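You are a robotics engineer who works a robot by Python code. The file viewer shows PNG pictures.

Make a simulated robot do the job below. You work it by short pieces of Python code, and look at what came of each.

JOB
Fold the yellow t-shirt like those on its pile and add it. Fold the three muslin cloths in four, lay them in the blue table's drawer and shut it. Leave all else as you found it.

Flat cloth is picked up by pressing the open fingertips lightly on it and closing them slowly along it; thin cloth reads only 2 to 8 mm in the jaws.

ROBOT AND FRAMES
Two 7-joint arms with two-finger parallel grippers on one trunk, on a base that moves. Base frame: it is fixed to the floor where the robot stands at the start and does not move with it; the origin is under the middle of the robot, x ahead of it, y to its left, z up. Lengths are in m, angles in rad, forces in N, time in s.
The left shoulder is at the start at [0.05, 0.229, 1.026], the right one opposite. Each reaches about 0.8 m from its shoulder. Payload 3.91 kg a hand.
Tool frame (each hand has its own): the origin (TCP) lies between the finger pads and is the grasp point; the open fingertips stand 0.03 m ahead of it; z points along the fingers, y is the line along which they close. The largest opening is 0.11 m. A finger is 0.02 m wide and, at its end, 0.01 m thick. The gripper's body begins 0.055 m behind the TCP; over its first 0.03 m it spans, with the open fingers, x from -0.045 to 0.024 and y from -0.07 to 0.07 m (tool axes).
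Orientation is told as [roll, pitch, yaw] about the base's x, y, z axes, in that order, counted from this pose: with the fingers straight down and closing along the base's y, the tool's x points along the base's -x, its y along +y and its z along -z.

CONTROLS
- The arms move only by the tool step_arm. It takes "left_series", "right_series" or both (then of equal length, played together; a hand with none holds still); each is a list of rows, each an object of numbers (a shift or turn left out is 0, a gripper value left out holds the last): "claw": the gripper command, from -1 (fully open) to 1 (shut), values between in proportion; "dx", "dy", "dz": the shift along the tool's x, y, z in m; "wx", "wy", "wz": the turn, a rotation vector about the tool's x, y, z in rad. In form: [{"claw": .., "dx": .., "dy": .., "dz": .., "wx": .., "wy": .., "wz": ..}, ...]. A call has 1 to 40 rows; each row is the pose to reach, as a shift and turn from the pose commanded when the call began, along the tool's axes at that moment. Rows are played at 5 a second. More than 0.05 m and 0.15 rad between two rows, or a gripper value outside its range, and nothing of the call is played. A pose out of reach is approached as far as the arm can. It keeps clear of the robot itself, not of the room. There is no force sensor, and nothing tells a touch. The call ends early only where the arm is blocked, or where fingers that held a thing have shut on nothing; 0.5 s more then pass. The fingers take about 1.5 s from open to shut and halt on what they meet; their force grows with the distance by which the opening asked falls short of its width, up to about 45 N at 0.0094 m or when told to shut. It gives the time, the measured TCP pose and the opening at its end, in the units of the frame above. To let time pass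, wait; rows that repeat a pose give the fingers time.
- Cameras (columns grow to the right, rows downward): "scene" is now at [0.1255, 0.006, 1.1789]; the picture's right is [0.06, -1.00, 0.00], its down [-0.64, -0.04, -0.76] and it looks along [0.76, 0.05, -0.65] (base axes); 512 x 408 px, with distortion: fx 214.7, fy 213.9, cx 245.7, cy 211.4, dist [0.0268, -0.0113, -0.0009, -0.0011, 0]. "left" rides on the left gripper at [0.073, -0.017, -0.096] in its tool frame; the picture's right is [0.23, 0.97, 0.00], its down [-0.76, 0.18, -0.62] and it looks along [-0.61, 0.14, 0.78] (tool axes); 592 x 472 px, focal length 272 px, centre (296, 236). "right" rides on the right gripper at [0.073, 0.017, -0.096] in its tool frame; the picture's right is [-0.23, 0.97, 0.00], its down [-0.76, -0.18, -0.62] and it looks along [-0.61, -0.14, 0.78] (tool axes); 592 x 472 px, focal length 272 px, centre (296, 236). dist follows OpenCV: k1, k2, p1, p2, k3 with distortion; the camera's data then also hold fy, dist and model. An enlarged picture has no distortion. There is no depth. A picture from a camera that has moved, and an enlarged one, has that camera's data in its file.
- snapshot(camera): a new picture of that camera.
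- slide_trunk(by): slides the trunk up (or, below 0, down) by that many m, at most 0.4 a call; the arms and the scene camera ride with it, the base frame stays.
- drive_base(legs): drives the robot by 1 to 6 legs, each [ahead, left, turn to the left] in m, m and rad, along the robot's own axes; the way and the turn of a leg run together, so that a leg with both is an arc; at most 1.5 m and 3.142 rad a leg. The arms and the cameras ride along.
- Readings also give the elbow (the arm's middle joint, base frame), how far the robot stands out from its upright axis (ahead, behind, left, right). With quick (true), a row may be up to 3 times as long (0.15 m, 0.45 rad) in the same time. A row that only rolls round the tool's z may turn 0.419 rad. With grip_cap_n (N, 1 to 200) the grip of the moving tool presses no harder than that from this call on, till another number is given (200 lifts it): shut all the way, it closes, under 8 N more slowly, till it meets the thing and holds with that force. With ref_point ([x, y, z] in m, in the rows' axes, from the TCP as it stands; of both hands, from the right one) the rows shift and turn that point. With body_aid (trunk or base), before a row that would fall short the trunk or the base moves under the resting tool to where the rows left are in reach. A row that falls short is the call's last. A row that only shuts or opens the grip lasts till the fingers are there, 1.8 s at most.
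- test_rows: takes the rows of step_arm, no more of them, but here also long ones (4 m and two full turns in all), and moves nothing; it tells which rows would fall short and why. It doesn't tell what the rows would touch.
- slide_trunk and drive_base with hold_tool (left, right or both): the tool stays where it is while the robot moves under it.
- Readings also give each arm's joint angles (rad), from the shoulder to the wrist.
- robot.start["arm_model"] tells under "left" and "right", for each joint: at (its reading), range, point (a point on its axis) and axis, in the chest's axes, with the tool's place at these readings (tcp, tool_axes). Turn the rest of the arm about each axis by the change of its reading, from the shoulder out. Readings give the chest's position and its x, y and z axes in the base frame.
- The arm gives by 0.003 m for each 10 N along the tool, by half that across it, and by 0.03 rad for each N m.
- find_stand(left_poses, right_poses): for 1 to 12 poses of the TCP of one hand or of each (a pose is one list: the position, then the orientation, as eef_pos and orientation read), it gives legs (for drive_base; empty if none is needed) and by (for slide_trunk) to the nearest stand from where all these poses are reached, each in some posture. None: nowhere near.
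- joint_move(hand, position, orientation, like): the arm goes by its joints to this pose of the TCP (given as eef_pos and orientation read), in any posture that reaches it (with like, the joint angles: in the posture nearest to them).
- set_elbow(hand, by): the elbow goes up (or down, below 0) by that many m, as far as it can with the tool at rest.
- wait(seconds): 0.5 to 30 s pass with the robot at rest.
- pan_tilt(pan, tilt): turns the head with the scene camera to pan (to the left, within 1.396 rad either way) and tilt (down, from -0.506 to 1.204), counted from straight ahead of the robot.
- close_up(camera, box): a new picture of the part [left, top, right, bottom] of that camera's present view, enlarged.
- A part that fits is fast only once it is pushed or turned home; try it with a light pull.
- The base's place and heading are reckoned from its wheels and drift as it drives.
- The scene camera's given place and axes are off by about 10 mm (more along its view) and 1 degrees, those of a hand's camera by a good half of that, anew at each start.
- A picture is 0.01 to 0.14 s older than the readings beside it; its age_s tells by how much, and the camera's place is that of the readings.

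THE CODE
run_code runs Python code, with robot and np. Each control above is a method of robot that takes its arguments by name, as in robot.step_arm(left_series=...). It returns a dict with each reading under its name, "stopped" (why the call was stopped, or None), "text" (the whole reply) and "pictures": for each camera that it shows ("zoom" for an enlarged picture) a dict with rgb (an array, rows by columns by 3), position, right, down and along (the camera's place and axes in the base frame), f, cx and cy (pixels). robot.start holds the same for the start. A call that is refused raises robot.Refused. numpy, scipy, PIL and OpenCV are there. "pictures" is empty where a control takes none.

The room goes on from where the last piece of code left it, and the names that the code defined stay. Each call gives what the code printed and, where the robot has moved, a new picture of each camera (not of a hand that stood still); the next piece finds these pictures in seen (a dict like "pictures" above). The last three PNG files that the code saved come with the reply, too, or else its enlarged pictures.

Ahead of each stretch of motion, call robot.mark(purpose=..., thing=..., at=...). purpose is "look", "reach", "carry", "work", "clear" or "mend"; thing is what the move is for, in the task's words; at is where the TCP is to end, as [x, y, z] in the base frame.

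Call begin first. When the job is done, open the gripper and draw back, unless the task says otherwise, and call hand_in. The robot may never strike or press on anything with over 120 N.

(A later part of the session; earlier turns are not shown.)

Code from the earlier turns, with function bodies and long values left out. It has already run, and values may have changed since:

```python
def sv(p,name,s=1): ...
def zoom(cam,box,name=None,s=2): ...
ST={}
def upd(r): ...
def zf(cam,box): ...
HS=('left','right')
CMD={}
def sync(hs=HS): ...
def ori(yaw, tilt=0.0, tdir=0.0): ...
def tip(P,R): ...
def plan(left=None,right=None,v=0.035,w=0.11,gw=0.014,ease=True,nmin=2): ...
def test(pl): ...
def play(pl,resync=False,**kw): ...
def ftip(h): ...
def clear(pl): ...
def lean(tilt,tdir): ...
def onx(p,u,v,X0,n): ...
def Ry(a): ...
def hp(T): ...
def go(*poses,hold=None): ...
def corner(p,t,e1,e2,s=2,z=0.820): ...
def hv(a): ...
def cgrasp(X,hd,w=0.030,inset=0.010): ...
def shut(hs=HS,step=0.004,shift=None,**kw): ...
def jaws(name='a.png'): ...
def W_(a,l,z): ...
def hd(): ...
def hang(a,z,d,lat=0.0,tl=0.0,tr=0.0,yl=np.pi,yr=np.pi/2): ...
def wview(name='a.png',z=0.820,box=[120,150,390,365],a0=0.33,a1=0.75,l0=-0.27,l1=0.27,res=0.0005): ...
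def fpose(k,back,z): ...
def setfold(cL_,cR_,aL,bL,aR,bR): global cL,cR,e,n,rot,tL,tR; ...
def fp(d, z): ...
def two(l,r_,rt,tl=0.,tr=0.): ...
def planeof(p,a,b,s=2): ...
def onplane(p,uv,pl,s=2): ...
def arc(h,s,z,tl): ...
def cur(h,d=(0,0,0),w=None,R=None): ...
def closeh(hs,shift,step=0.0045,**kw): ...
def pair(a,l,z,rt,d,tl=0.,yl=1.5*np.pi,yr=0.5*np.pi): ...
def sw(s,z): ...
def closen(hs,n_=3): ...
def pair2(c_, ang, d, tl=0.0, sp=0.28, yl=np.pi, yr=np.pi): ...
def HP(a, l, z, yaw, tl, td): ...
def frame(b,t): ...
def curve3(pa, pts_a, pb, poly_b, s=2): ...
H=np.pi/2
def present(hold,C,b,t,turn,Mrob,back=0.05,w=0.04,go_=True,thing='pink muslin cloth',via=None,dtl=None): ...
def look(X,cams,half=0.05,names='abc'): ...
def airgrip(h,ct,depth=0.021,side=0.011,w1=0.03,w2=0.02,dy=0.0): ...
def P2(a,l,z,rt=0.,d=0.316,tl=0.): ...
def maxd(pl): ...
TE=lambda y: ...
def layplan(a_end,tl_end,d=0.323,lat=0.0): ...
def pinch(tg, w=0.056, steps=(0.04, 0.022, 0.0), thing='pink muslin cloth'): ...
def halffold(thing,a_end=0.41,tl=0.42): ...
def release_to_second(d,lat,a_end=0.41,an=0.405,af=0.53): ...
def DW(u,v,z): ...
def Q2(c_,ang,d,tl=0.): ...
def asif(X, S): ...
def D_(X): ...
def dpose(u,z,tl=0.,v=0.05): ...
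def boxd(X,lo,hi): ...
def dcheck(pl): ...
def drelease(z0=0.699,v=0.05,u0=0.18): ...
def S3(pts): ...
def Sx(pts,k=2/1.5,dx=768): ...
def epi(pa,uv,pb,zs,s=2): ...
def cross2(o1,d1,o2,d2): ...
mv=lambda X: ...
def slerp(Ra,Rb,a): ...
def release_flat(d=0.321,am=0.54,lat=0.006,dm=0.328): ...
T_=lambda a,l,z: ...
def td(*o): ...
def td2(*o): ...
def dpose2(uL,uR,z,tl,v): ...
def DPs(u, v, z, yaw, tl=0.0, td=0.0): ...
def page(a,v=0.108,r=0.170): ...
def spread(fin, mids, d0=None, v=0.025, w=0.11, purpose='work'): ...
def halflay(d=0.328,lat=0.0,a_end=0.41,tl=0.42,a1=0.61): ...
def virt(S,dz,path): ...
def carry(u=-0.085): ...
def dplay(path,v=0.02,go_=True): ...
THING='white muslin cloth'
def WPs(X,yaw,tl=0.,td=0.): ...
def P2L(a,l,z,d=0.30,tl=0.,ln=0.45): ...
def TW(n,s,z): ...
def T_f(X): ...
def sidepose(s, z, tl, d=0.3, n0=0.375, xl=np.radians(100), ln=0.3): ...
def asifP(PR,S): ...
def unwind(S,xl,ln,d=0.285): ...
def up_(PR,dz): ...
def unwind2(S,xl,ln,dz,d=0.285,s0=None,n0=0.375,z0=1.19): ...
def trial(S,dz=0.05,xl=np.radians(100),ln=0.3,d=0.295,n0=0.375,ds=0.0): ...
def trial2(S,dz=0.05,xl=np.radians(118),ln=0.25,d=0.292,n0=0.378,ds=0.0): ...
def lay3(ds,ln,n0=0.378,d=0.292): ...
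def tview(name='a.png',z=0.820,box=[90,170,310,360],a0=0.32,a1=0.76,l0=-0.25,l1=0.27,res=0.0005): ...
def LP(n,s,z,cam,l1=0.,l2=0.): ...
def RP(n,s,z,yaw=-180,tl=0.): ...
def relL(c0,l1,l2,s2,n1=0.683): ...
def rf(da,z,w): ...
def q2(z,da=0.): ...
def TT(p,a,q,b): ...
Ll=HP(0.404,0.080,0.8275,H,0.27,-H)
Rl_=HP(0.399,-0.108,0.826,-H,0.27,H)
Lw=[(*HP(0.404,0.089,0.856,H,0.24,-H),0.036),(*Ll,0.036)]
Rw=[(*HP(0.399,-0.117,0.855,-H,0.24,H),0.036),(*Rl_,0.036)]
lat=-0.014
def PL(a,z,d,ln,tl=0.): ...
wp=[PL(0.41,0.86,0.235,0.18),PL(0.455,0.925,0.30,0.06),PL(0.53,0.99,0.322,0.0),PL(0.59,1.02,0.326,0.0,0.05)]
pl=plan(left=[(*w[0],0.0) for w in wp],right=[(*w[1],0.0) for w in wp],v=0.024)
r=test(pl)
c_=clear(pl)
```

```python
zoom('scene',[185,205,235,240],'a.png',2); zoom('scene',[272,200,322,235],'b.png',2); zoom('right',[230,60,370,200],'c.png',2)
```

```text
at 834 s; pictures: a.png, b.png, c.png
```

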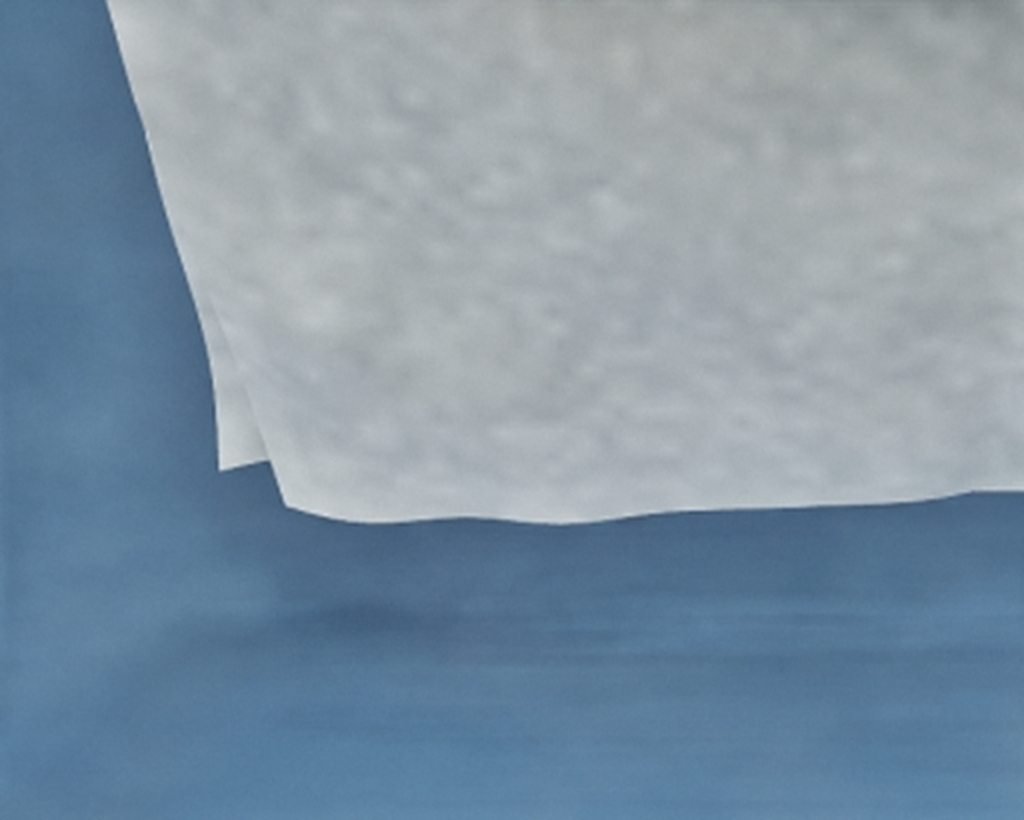

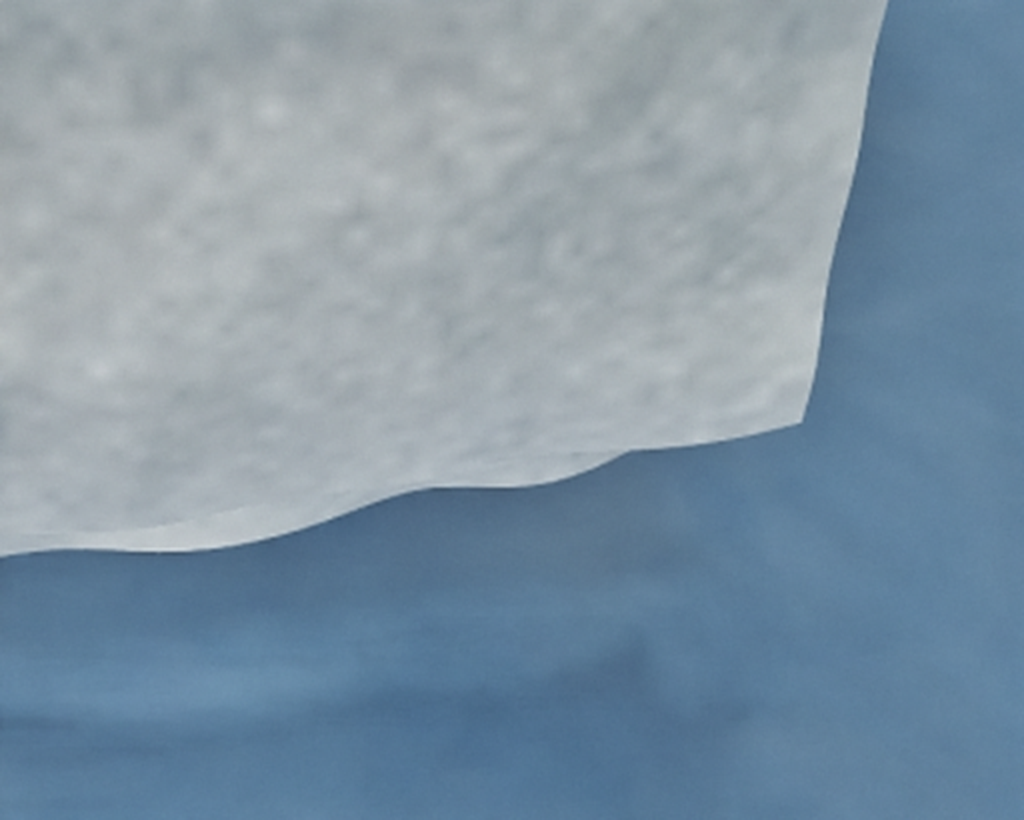

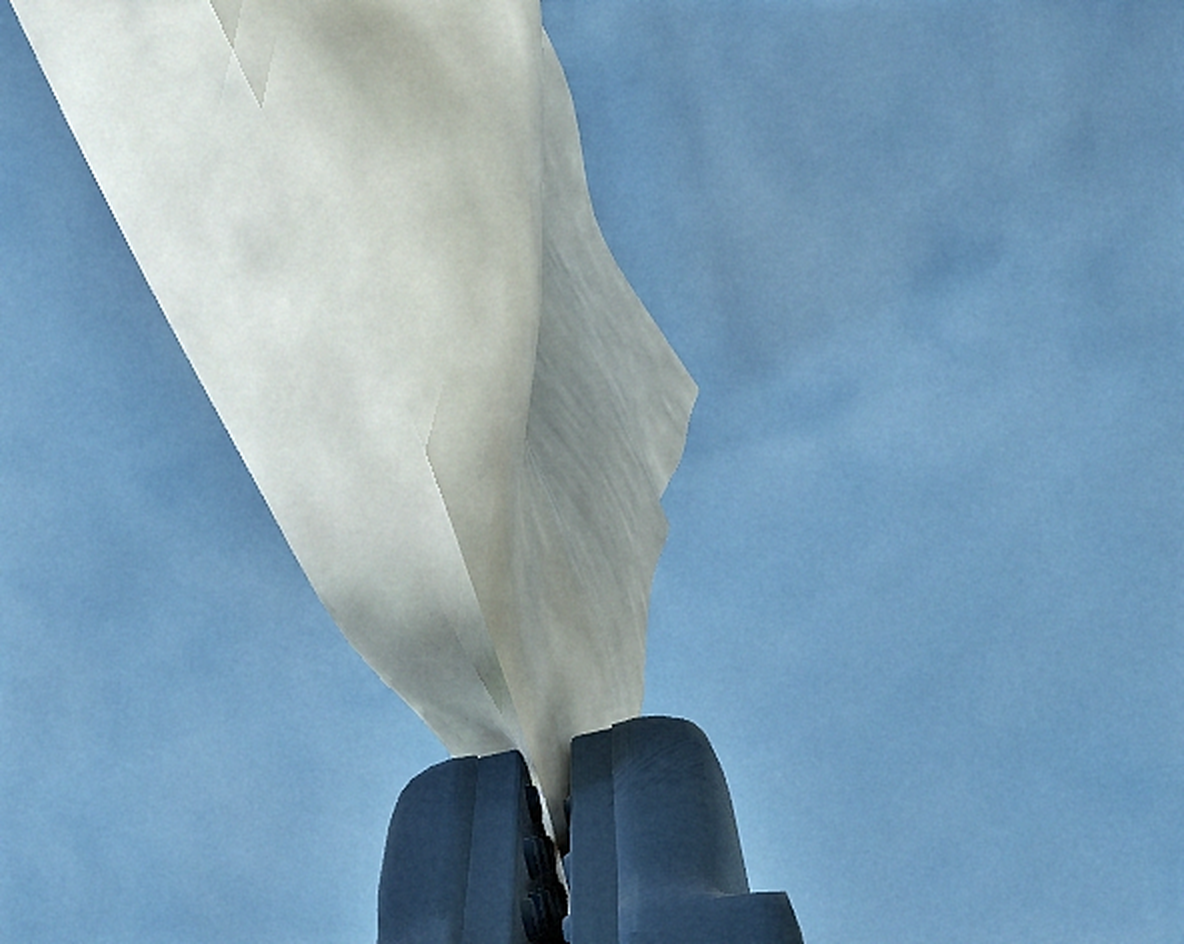

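```python
d_=0.331; l_=lat; a1=0.59; tl=0.42
wp=[P2(a1-0.005,l_,1.005,0,d_,0.07),P2(a1-0.035,l_,0.976,0,d_,0.12),P2(a1-0.09,l_,0.926,0,d_,0.25),P2(a1-0.148,l_,0.866,0,d_,tl-0.06),P2(0.41,l_,0.833,0,d_,tl)]
pl=plan(left=[w[0] for w in wp],right=[w[1] for w in wp],v=0.02); r=test(pl)
if 'every row' in r['text']:
    robot.mark(purpose='work',thing=THING,at=list(wp[-1][1][0])); play(pl)
    Z=wview(box=[150,205,355,335],a0=.33,a1=.63,l0=-0.22,l1=0.2,res=0.0004)
```

```text
16 rows: every row is in reach
left pos [0.8297 0.8954 0.861 ] err [-0.0003  0.      0.0006] rot [-0.0031 -0.0008 -0.0028] w 0.0018 q [1.604, 0.677, -2.196, 2.162, -2.389, 1.107, 0.222] elb [0.75, 1.1611, 1.1861]
right pos [0.8088 0.565  0.8607] err [-0.0001 -0.      0.0003] rot [0.0022 0.0029 0.0028] w 0.0022 q [1.504, 0.831, -2.082, 2.178, -2.414, 1.131, 0.061] elb [0.6608, 0.3079, 1.164]
t 837.6 chest [0.4208, 0.7713, 1.1892]
at 838 s; pictures: scene, right, left, b.png, a.png
```

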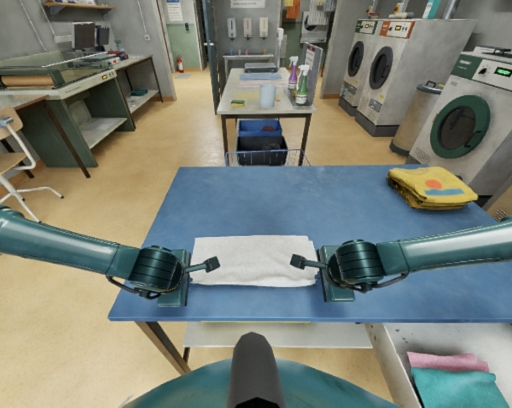

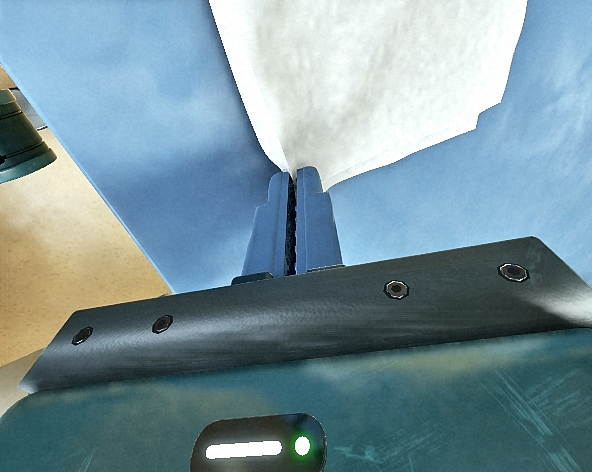

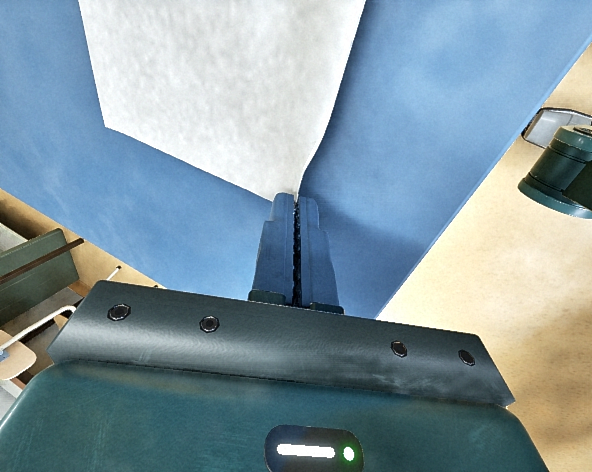

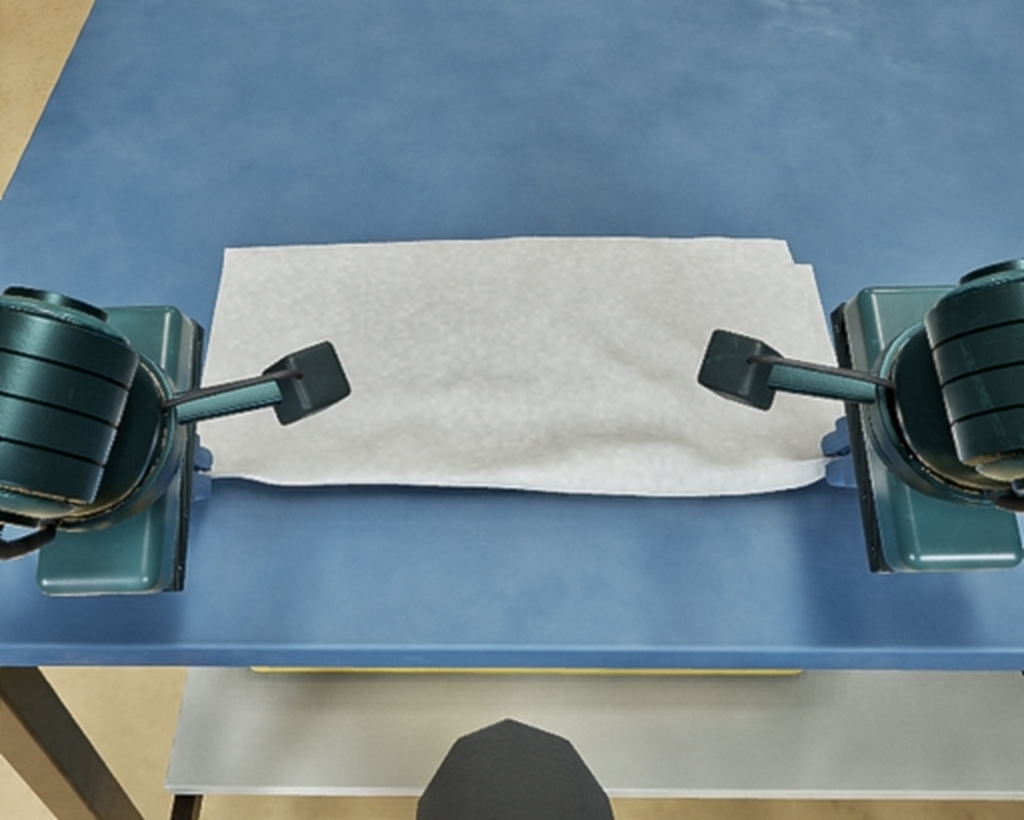

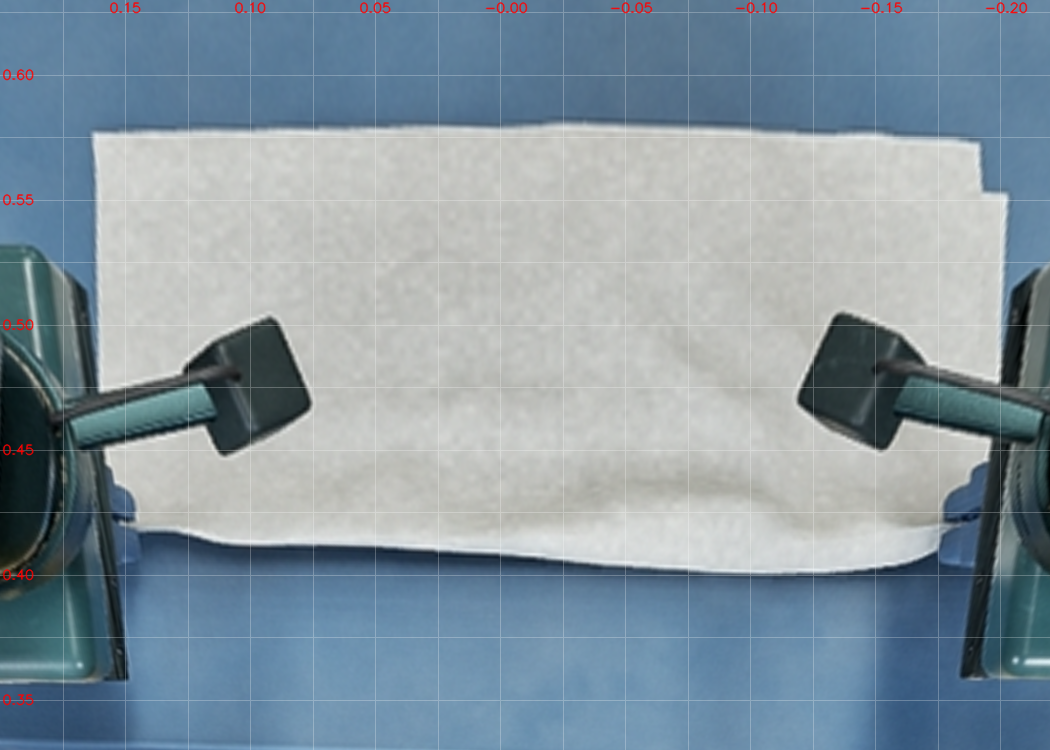

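```python
pl,ok,at_=release_to_second(d_,-0.016,an=0.415,af=0.54)
if ok:
    robot.mark(purpose='reach',thing=THING,at=list(at_)); play(pl)
    Z=wview(box=[150,205,355,335],a0=.33,a1=.63,l0=-0.22,l1=0.2,res=0.0004)
```

```text
20 rows: every row is in reach
hand-hand min 0.028 (end 0.050), lowest body z 0.883
left pos [0.8261 0.7275 0.9056] err [-0.0004 -0.0002  0.0006] rot [ 0.0019 -0.0021 -0.001 ] w 0.0568 q [1.66, 0.15, -1.974, 1.649, -1.51, 1.178, -1.67] elb [0.7962, 1.0041, 1.2097]
right pos [0.966  0.719  0.9047] err [-0.0003  0.0002 -0.0003] rot [0.0001 0.002  0.0014] w 0.057 q [1.513, 0.096, -1.822, 1.037, -1.487, 1.323, 0.934] elb [0.7641, 0.5091, 1.1668]
t 842.5 chest [0.4209, 0.7712, 1.1902]
at 843 s; pictures: scene, right, left, b.png, a.png
```

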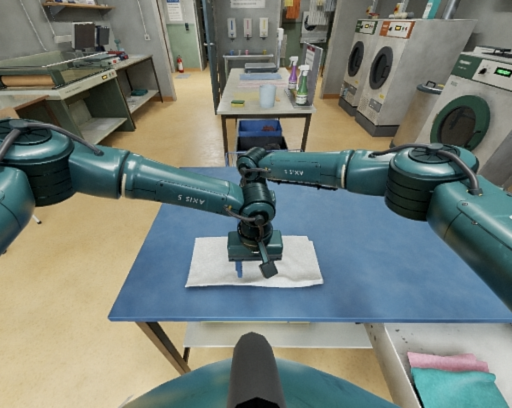

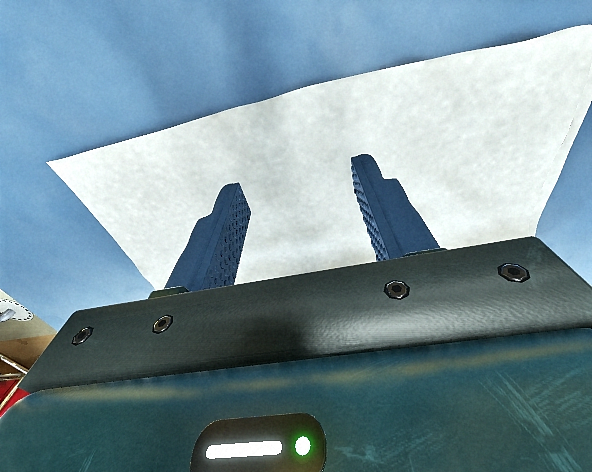

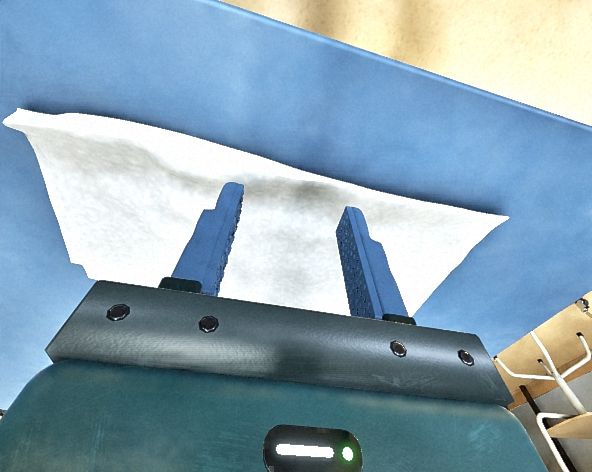

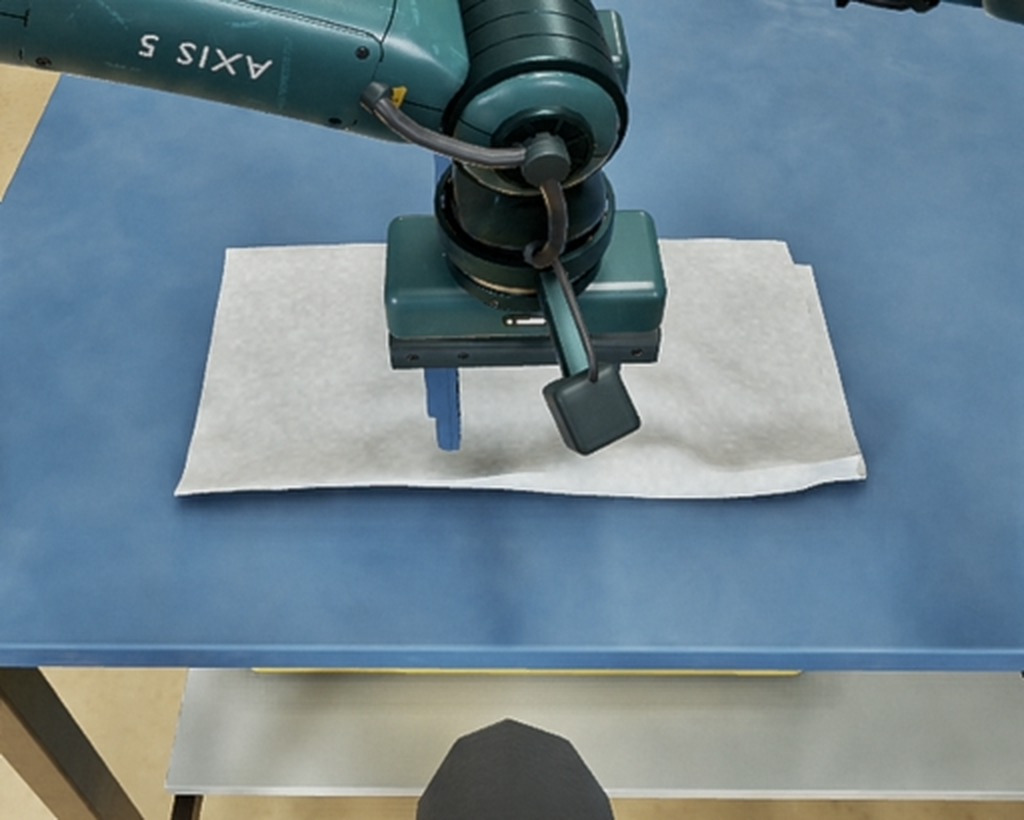

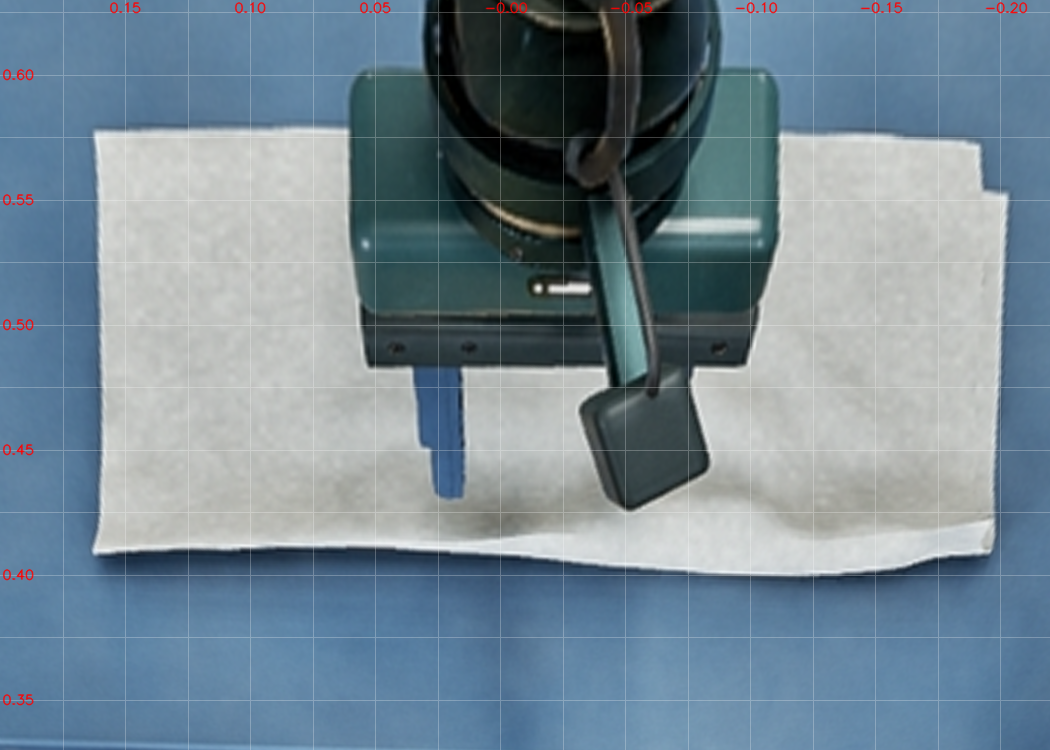

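```python
rt=-0.01
pinch({'left':(W_(0.417,-0.0185,0.8190),ori(hd()+rt)),'right':(W_(0.5415,-0.020,0.8167),ori(hd()-np.pi+rt))},thing=THING,steps=(0.043,0.03,0.016,0.0))
z_=zf('right',[235,105,355,225]); sv(z_,'c.png',2)
zoom('scene',[170,210,335,310],'b.png',2)
```

```text
6 rows: every row is in reach
hand-hand min 0.035 (end 0.035), lowest body z 0.902
left pos [0.8377 0.7244 0.8505] err [-0.0007 -0.0001  0.0015] rot [ 0.0018 -0.0031  0.003 ] w 0.0568 q [1.566, 0.099, -2.047, 1.525, -1.557, 1.096, -1.721] elb [0.796, 0.9878, 1.1771]
right pos [0.9624 0.7158 0.8485] err [-0.0001  0.0008  0.0018] rot [-0.002   0.0001  0.0044] w 0.056 q [1.417, 0.072, -1.859, 0.974, -1.531, 1.239, 0.922] elb [0.761, 0.5161, 1.1349]
t 844.6 chest [0.4206, 0.7712, 1.1881]
left pos [0.8375 0.7247 0.8507] err [-0.0009  0.0002  0.0017] rot [-0.0022 -0.0028  0.001 ] w 0.0025 q [1.566, 0.101, -2.046, 1.527, -1.557, 1.094, -1.723] elb [0.7961, 0.989, 1.177]
right pos [0.9626 0.7157 0.8492] err [0.0001 0.0007 0.0025] rot [-0.0022 -0.0028  0.0024] w 0.003 q [1.419, 0.075, -1.859, 0.981, -1.534, 1.239, 0.927] elb [0.761, 0.5148, 1.136]
t 860.4 chest [0.4207, 0.7712, 1.1881]
at 860 s; pictures: scene, right, left, a.png, c.png, b.png
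```

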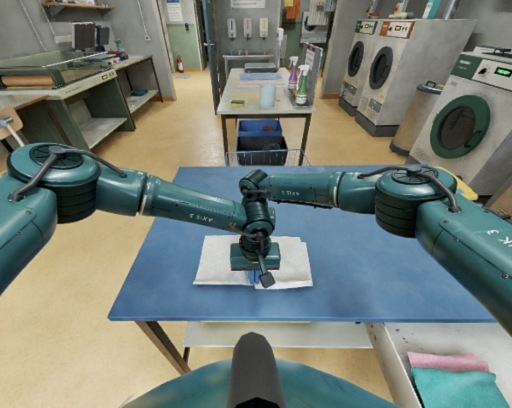

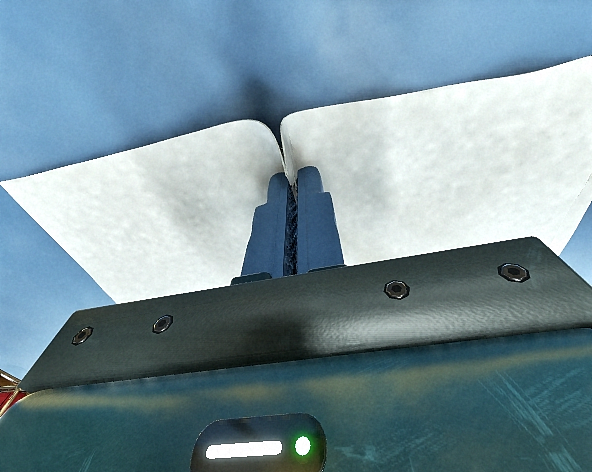

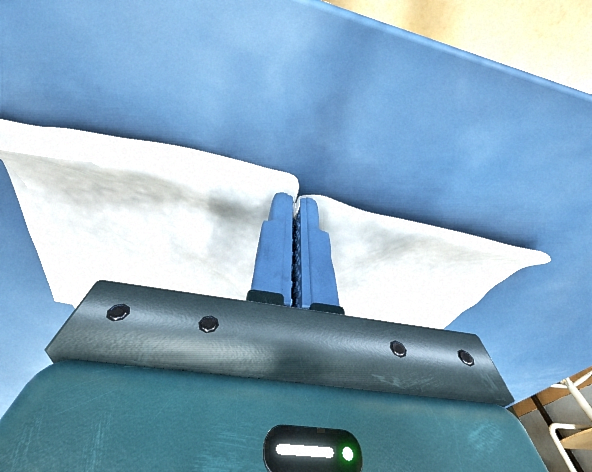

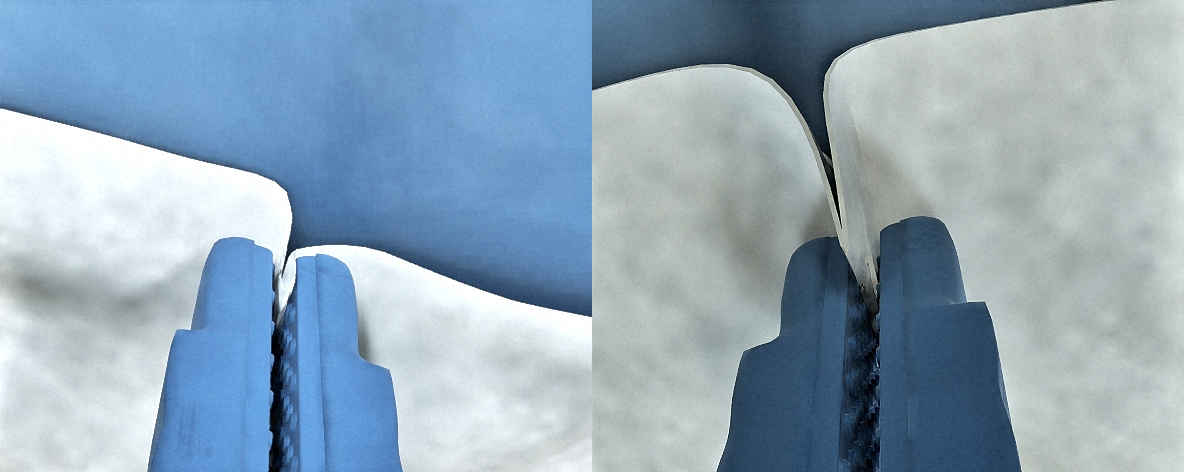

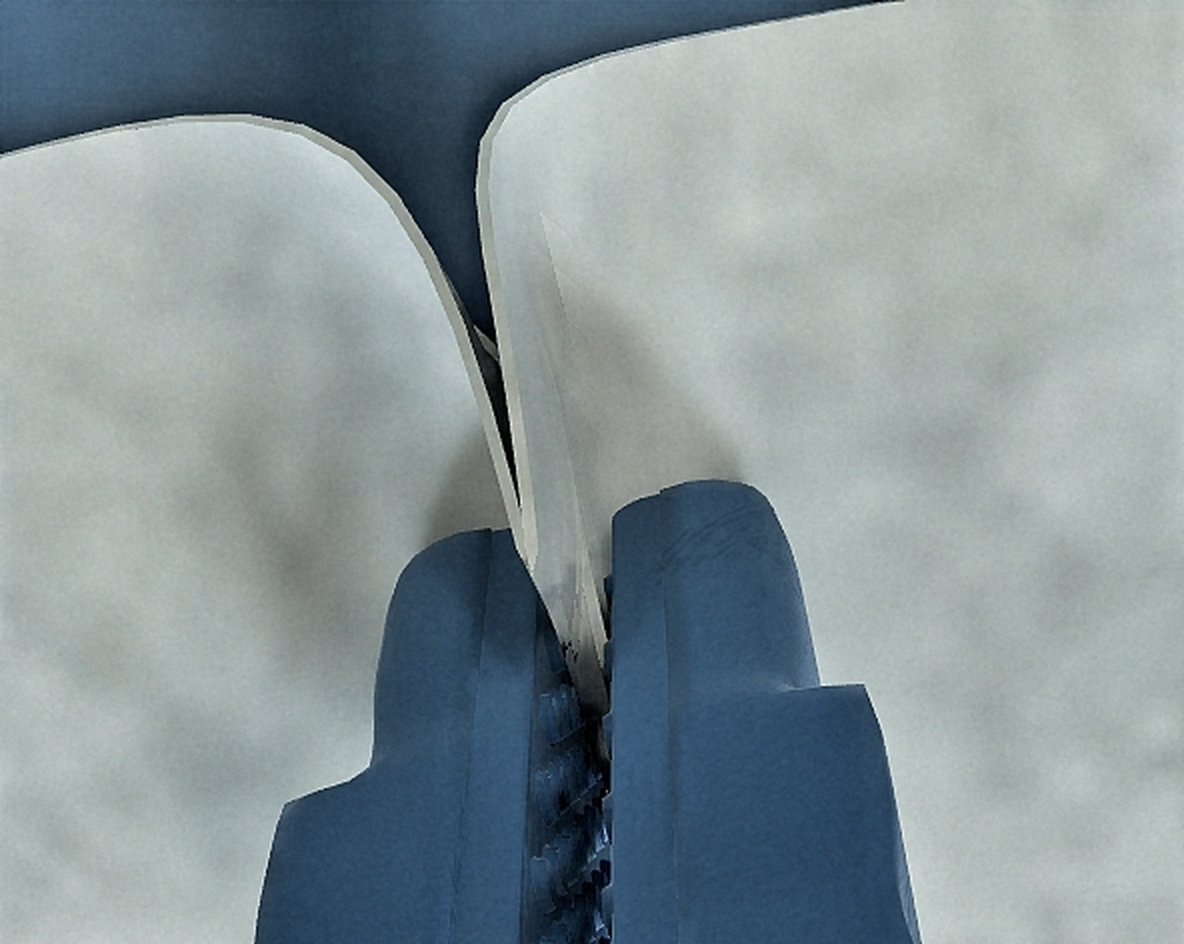

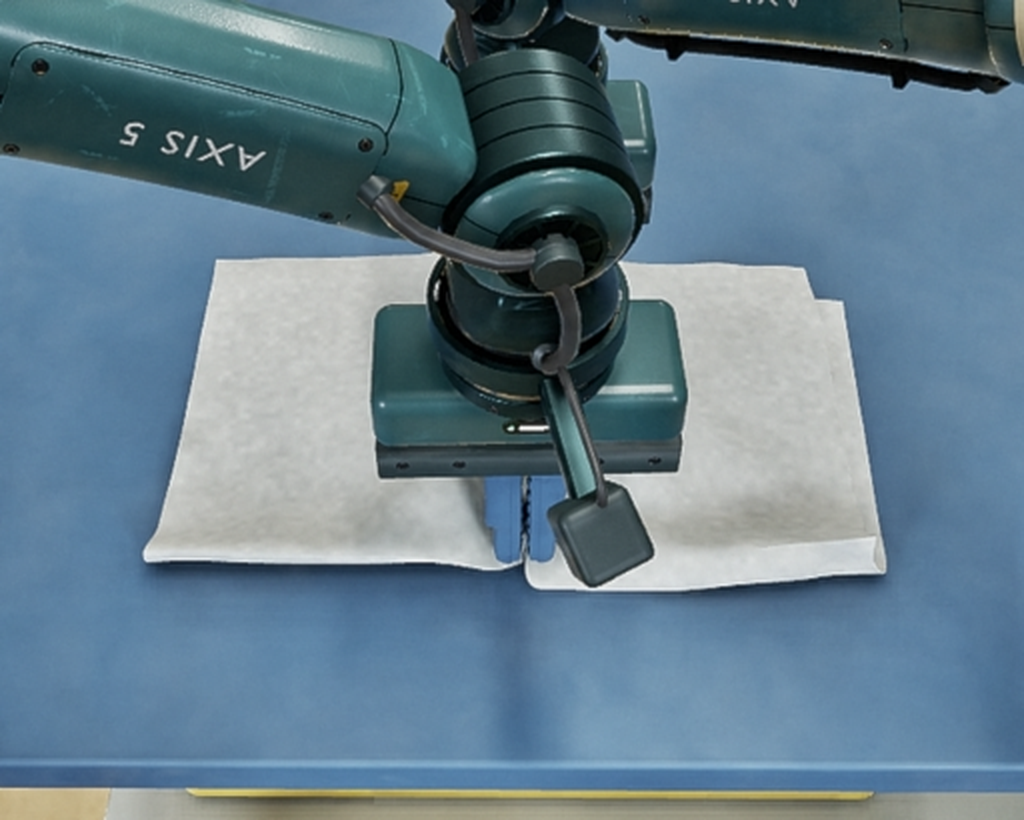

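```python
gl,gr=ftip('left'),ftip('right'); m=(gl+gr)/2; a0=np.arctan2(*(gr-gl)[[1,0]]); D2=float(np.linalg.norm((gl-gr)[:2]))+0.002
w1=Q2([m[0],m[1],0.86],a0,D2-0.001); w2=Q2([m[0],m[1],0.925],a0,D2)
pl=plan(left=[(*w1[0],0.0),(*w2[0],0.0)],right=[(*w1[1],0.0),(*w2[1],0.0)],v=0.02); r=test(pl); c_=clear(pl); print(D2)
if 'every row' in r['text']:
    robot.mark(purpose='work',thing=THING,at=list(w2[1][0])); play(pl)
    z_=zf('right',[165,25,425,235]); sv(z_,'a.png',2); zoom('scene',[170,205,335,315],'b.png',2)
```

```text
7 rows: every row is in reach
hand-hand min 0.035 (end 0.037), lowest body z 0.909
0.12650903581668294
left pos [0.8376 0.7251 0.9557] err [0.0002 0.0006 0.0007] rot [-0.0001 -0.002   0.004 ] w 0.0025 q [1.745, 0.166, -1.908, 1.639, -1.414, 1.255, -1.73] elb [0.7931, 1.0088, 1.2359]
right pos [0.9631 0.7149 0.9554] err [-0.0004 -0.      0.0004] rot [-0.0041 -0.0017  0.0025] w 0.003 q [1.613, 0.133, -1.803, 1.115, -1.435, 1.389, 0.97] elb [0.7629, 0.497, 1.197]
t 862.4 chest [0.4211, 0.7714, 1.1888]
at 863 s; pictures: scene, right, left, a.png, b.png
```

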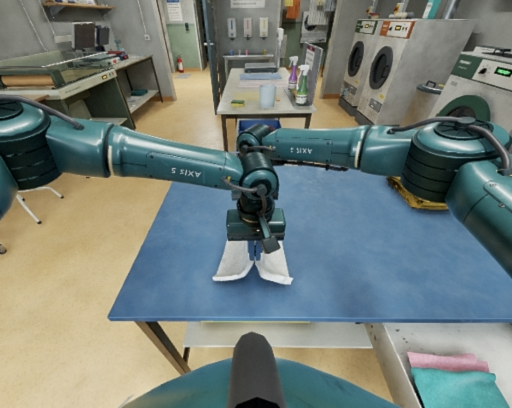

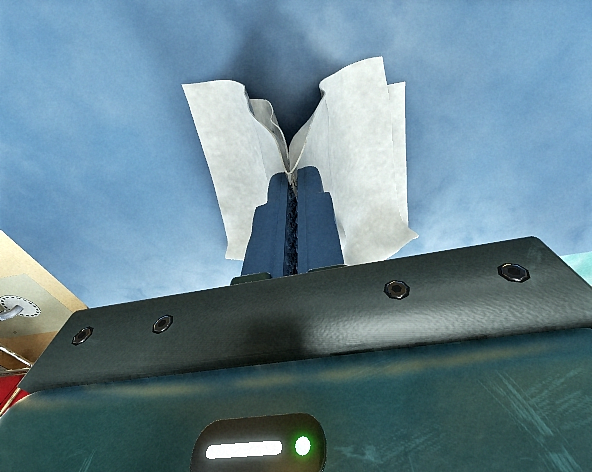

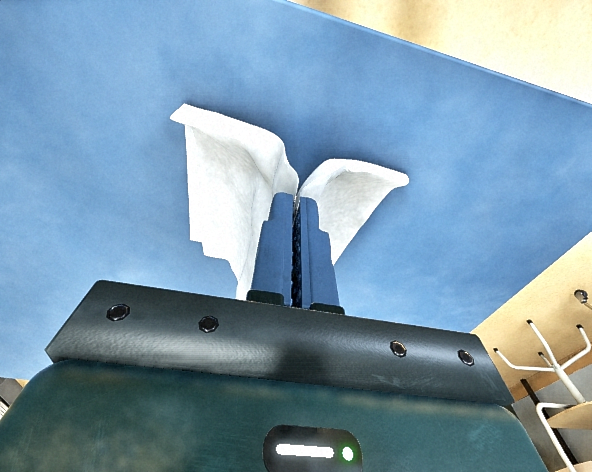

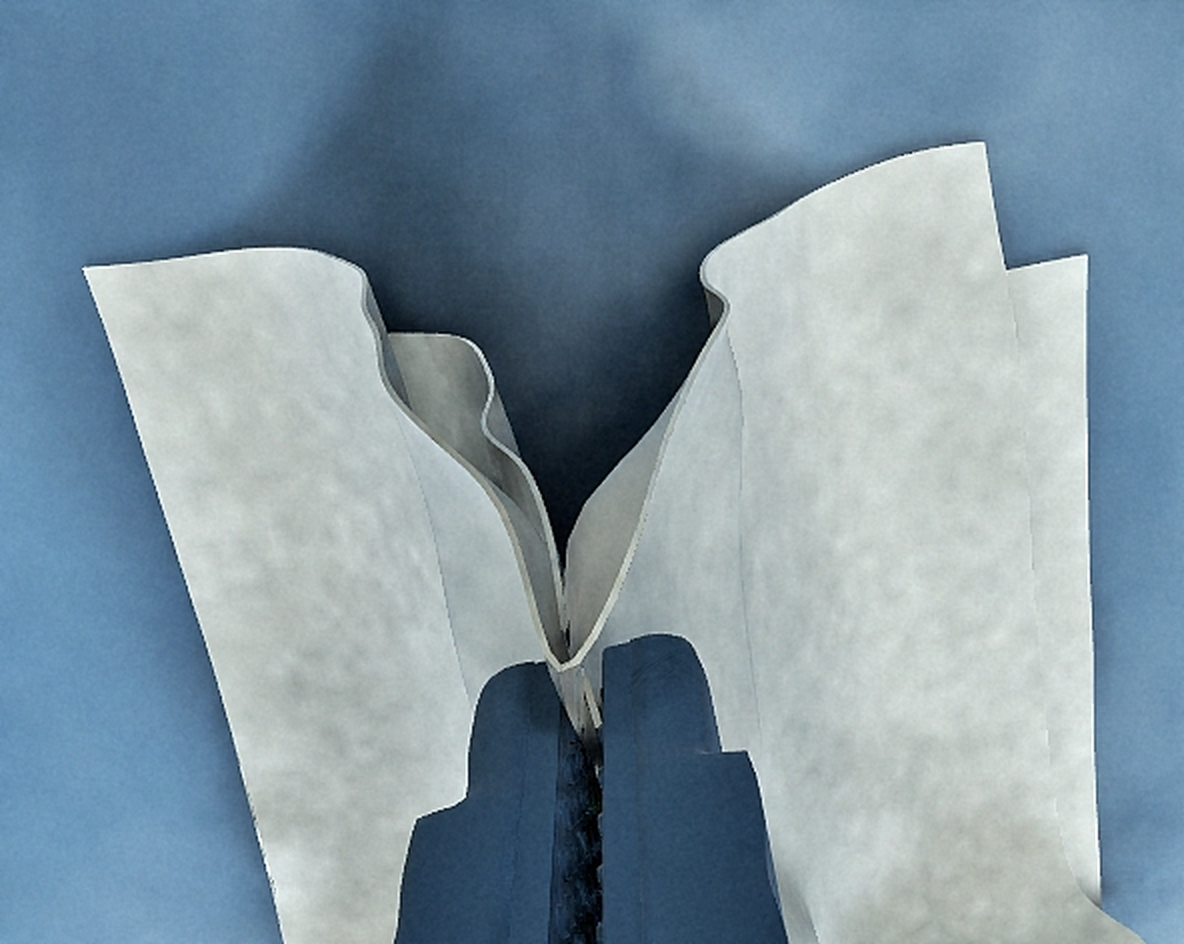

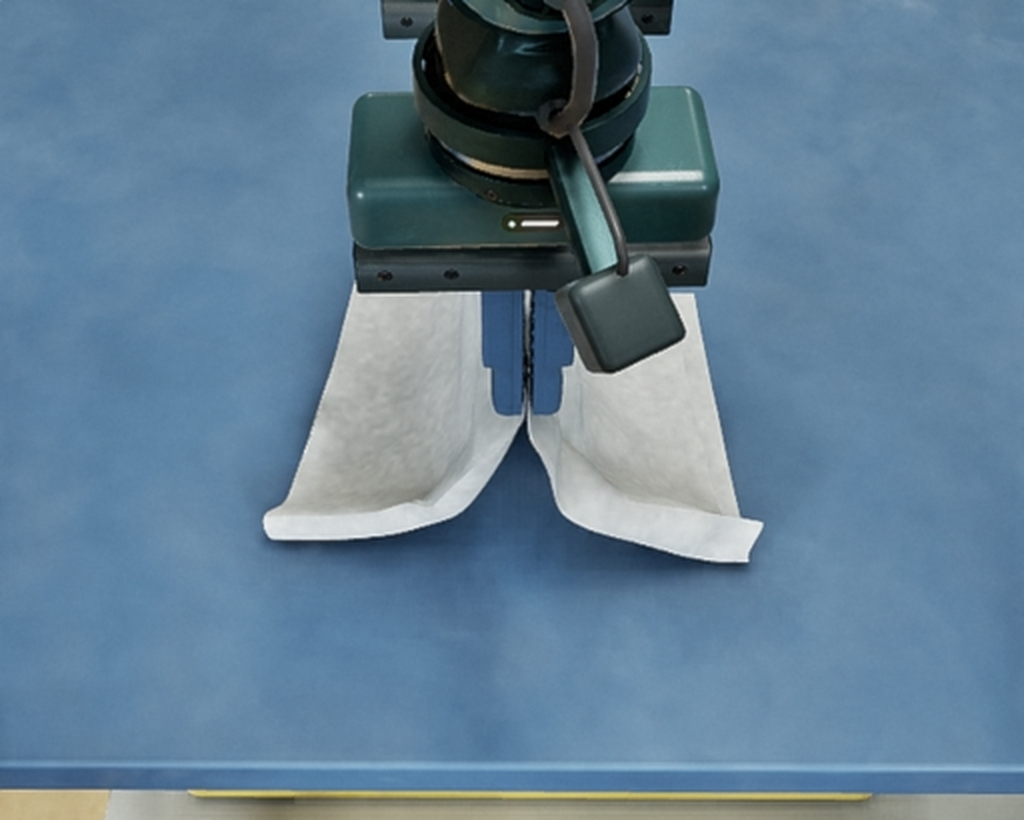

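```python
V=0.064
carry(-0.085)
print(ST['robot x, y, heading'],[D_(ftip(h)) for h in HS])
zoom('scene',[200,170,400,350],'a.png',2)
```

```text
15 rows: every row is in reach
hand-hand min 0.035 (end 0.037), lowest body z 1.020
0.1265099879820785
left pos [0.7203 0.5608 1.0654] err [-0.0004 -0.0005  0.0004] rot [ 0.004  -0.0009  0.0048] w 0.0025 q [1.908, -0.333, -1.649, 1.36, -1.216, 1.463, -1.883] elb [0.7481, 0.858, 1.2819]
right pos [0.8325 0.5038 1.0652] err [-0.0008  0.0001  0.0002] rot [-0.0054 -0.0018  0.0052] w 0.003 q [1.915, 0.949, -1.782, 1.915, -1.367, 1.573, 1.344] elb [0.6252, 0.2869, 1.2511]
t 866.0 chest [0.4211, 0.7712, 1.1889]
None [0.4238, 0.7355, -1.261] t 869.5
[0.4238, 0.7355, -1.261] [array([-0.0928,  0.1265,  1.0354]), array([-0.0939,  0.0006,  1.0351])]
at 870 s; pictures: scene, right, left, a.png
```

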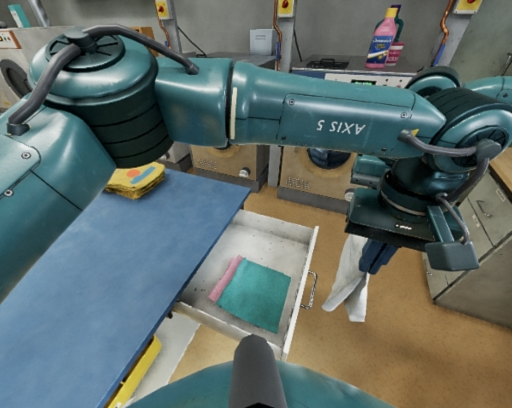

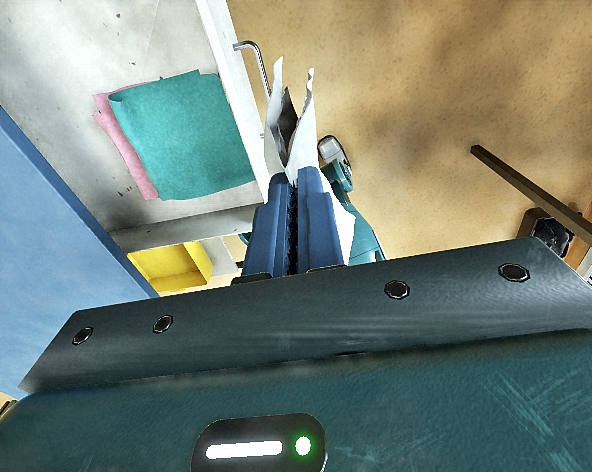

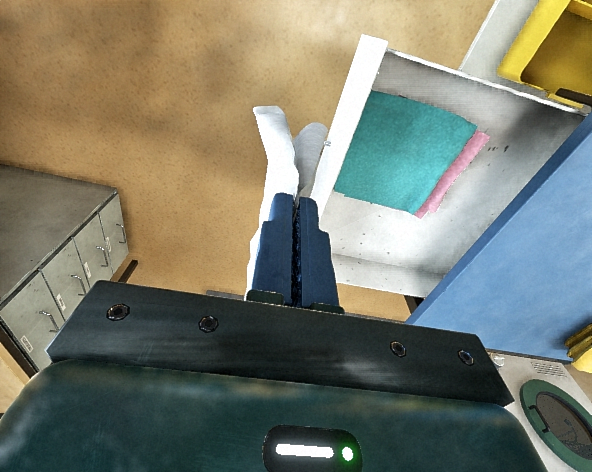

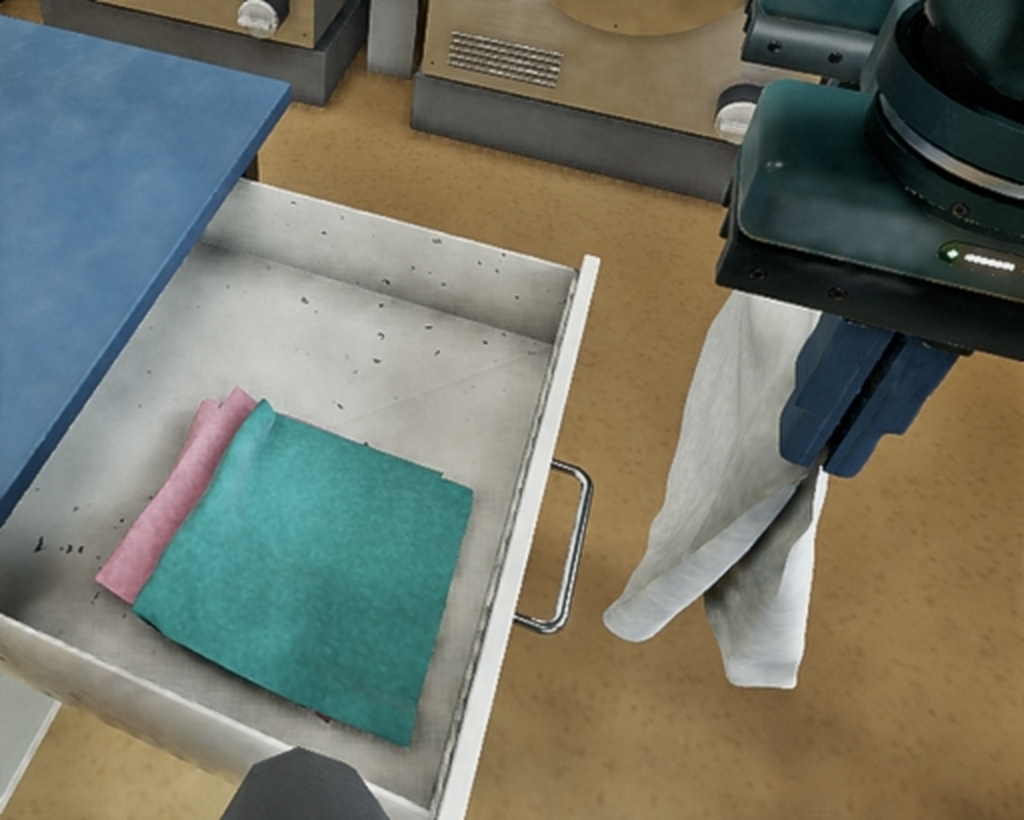

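```python
robot.mark(purpose='carry',thing=THING,at=list(dpose(0.183,0.728,-0.1,V)[1][0]))
upd(robot.slide_trunk(by=-0.075)); sync(); print(ST['chest position'])
ok=dplay([(-0.078,0.91,-0.05),(-0.03,0.895,-0.15),(0.025,0.882,-0.25),(0.06,0.858,-0.28),(0.078,0.83,-0.28)],v=0.018)
zoom('scene',[190,190,370,360],'a.png',2)
```

```text
[0.4217, 0.7374, 1.1135]
16 rows: every row is in reach
hand-hand min 0.034 (end 0.037), lowest body z 0.893
{'table': np.float64(0.129), 'front': np.float64(0.082), 'near': np.float64(0.077), 'far': np.float64(0.188), 'floor': np.float64(0.142)}
left pos [0.5144 0.3665 0.8578] err [ 0.0003  0.0003 -0.001 ] rot [-0.0021 -0.0008  0.0008] w 0.0025 q [1.623, 0.328, -1.854, 1.796, -1.429, 1.058, -2.131] elb [0.8231, 0.4969, 1.121]
right pos [0.5033 0.2404 0.8575] err [ 0.0003  0.0002 -0.0013] rot [ 0.0019 -0.0012  0.0022] w 0.003 q [1.621, 0.178, -1.89, 1.26, -1.456, 1.569, 1.45] elb [0.277, 0.3159, 1.1201]
t 875.2 chest [0.4218, 0.7371, 1.1105]
at 875 s; pictures: scene, right, left, a.png
```

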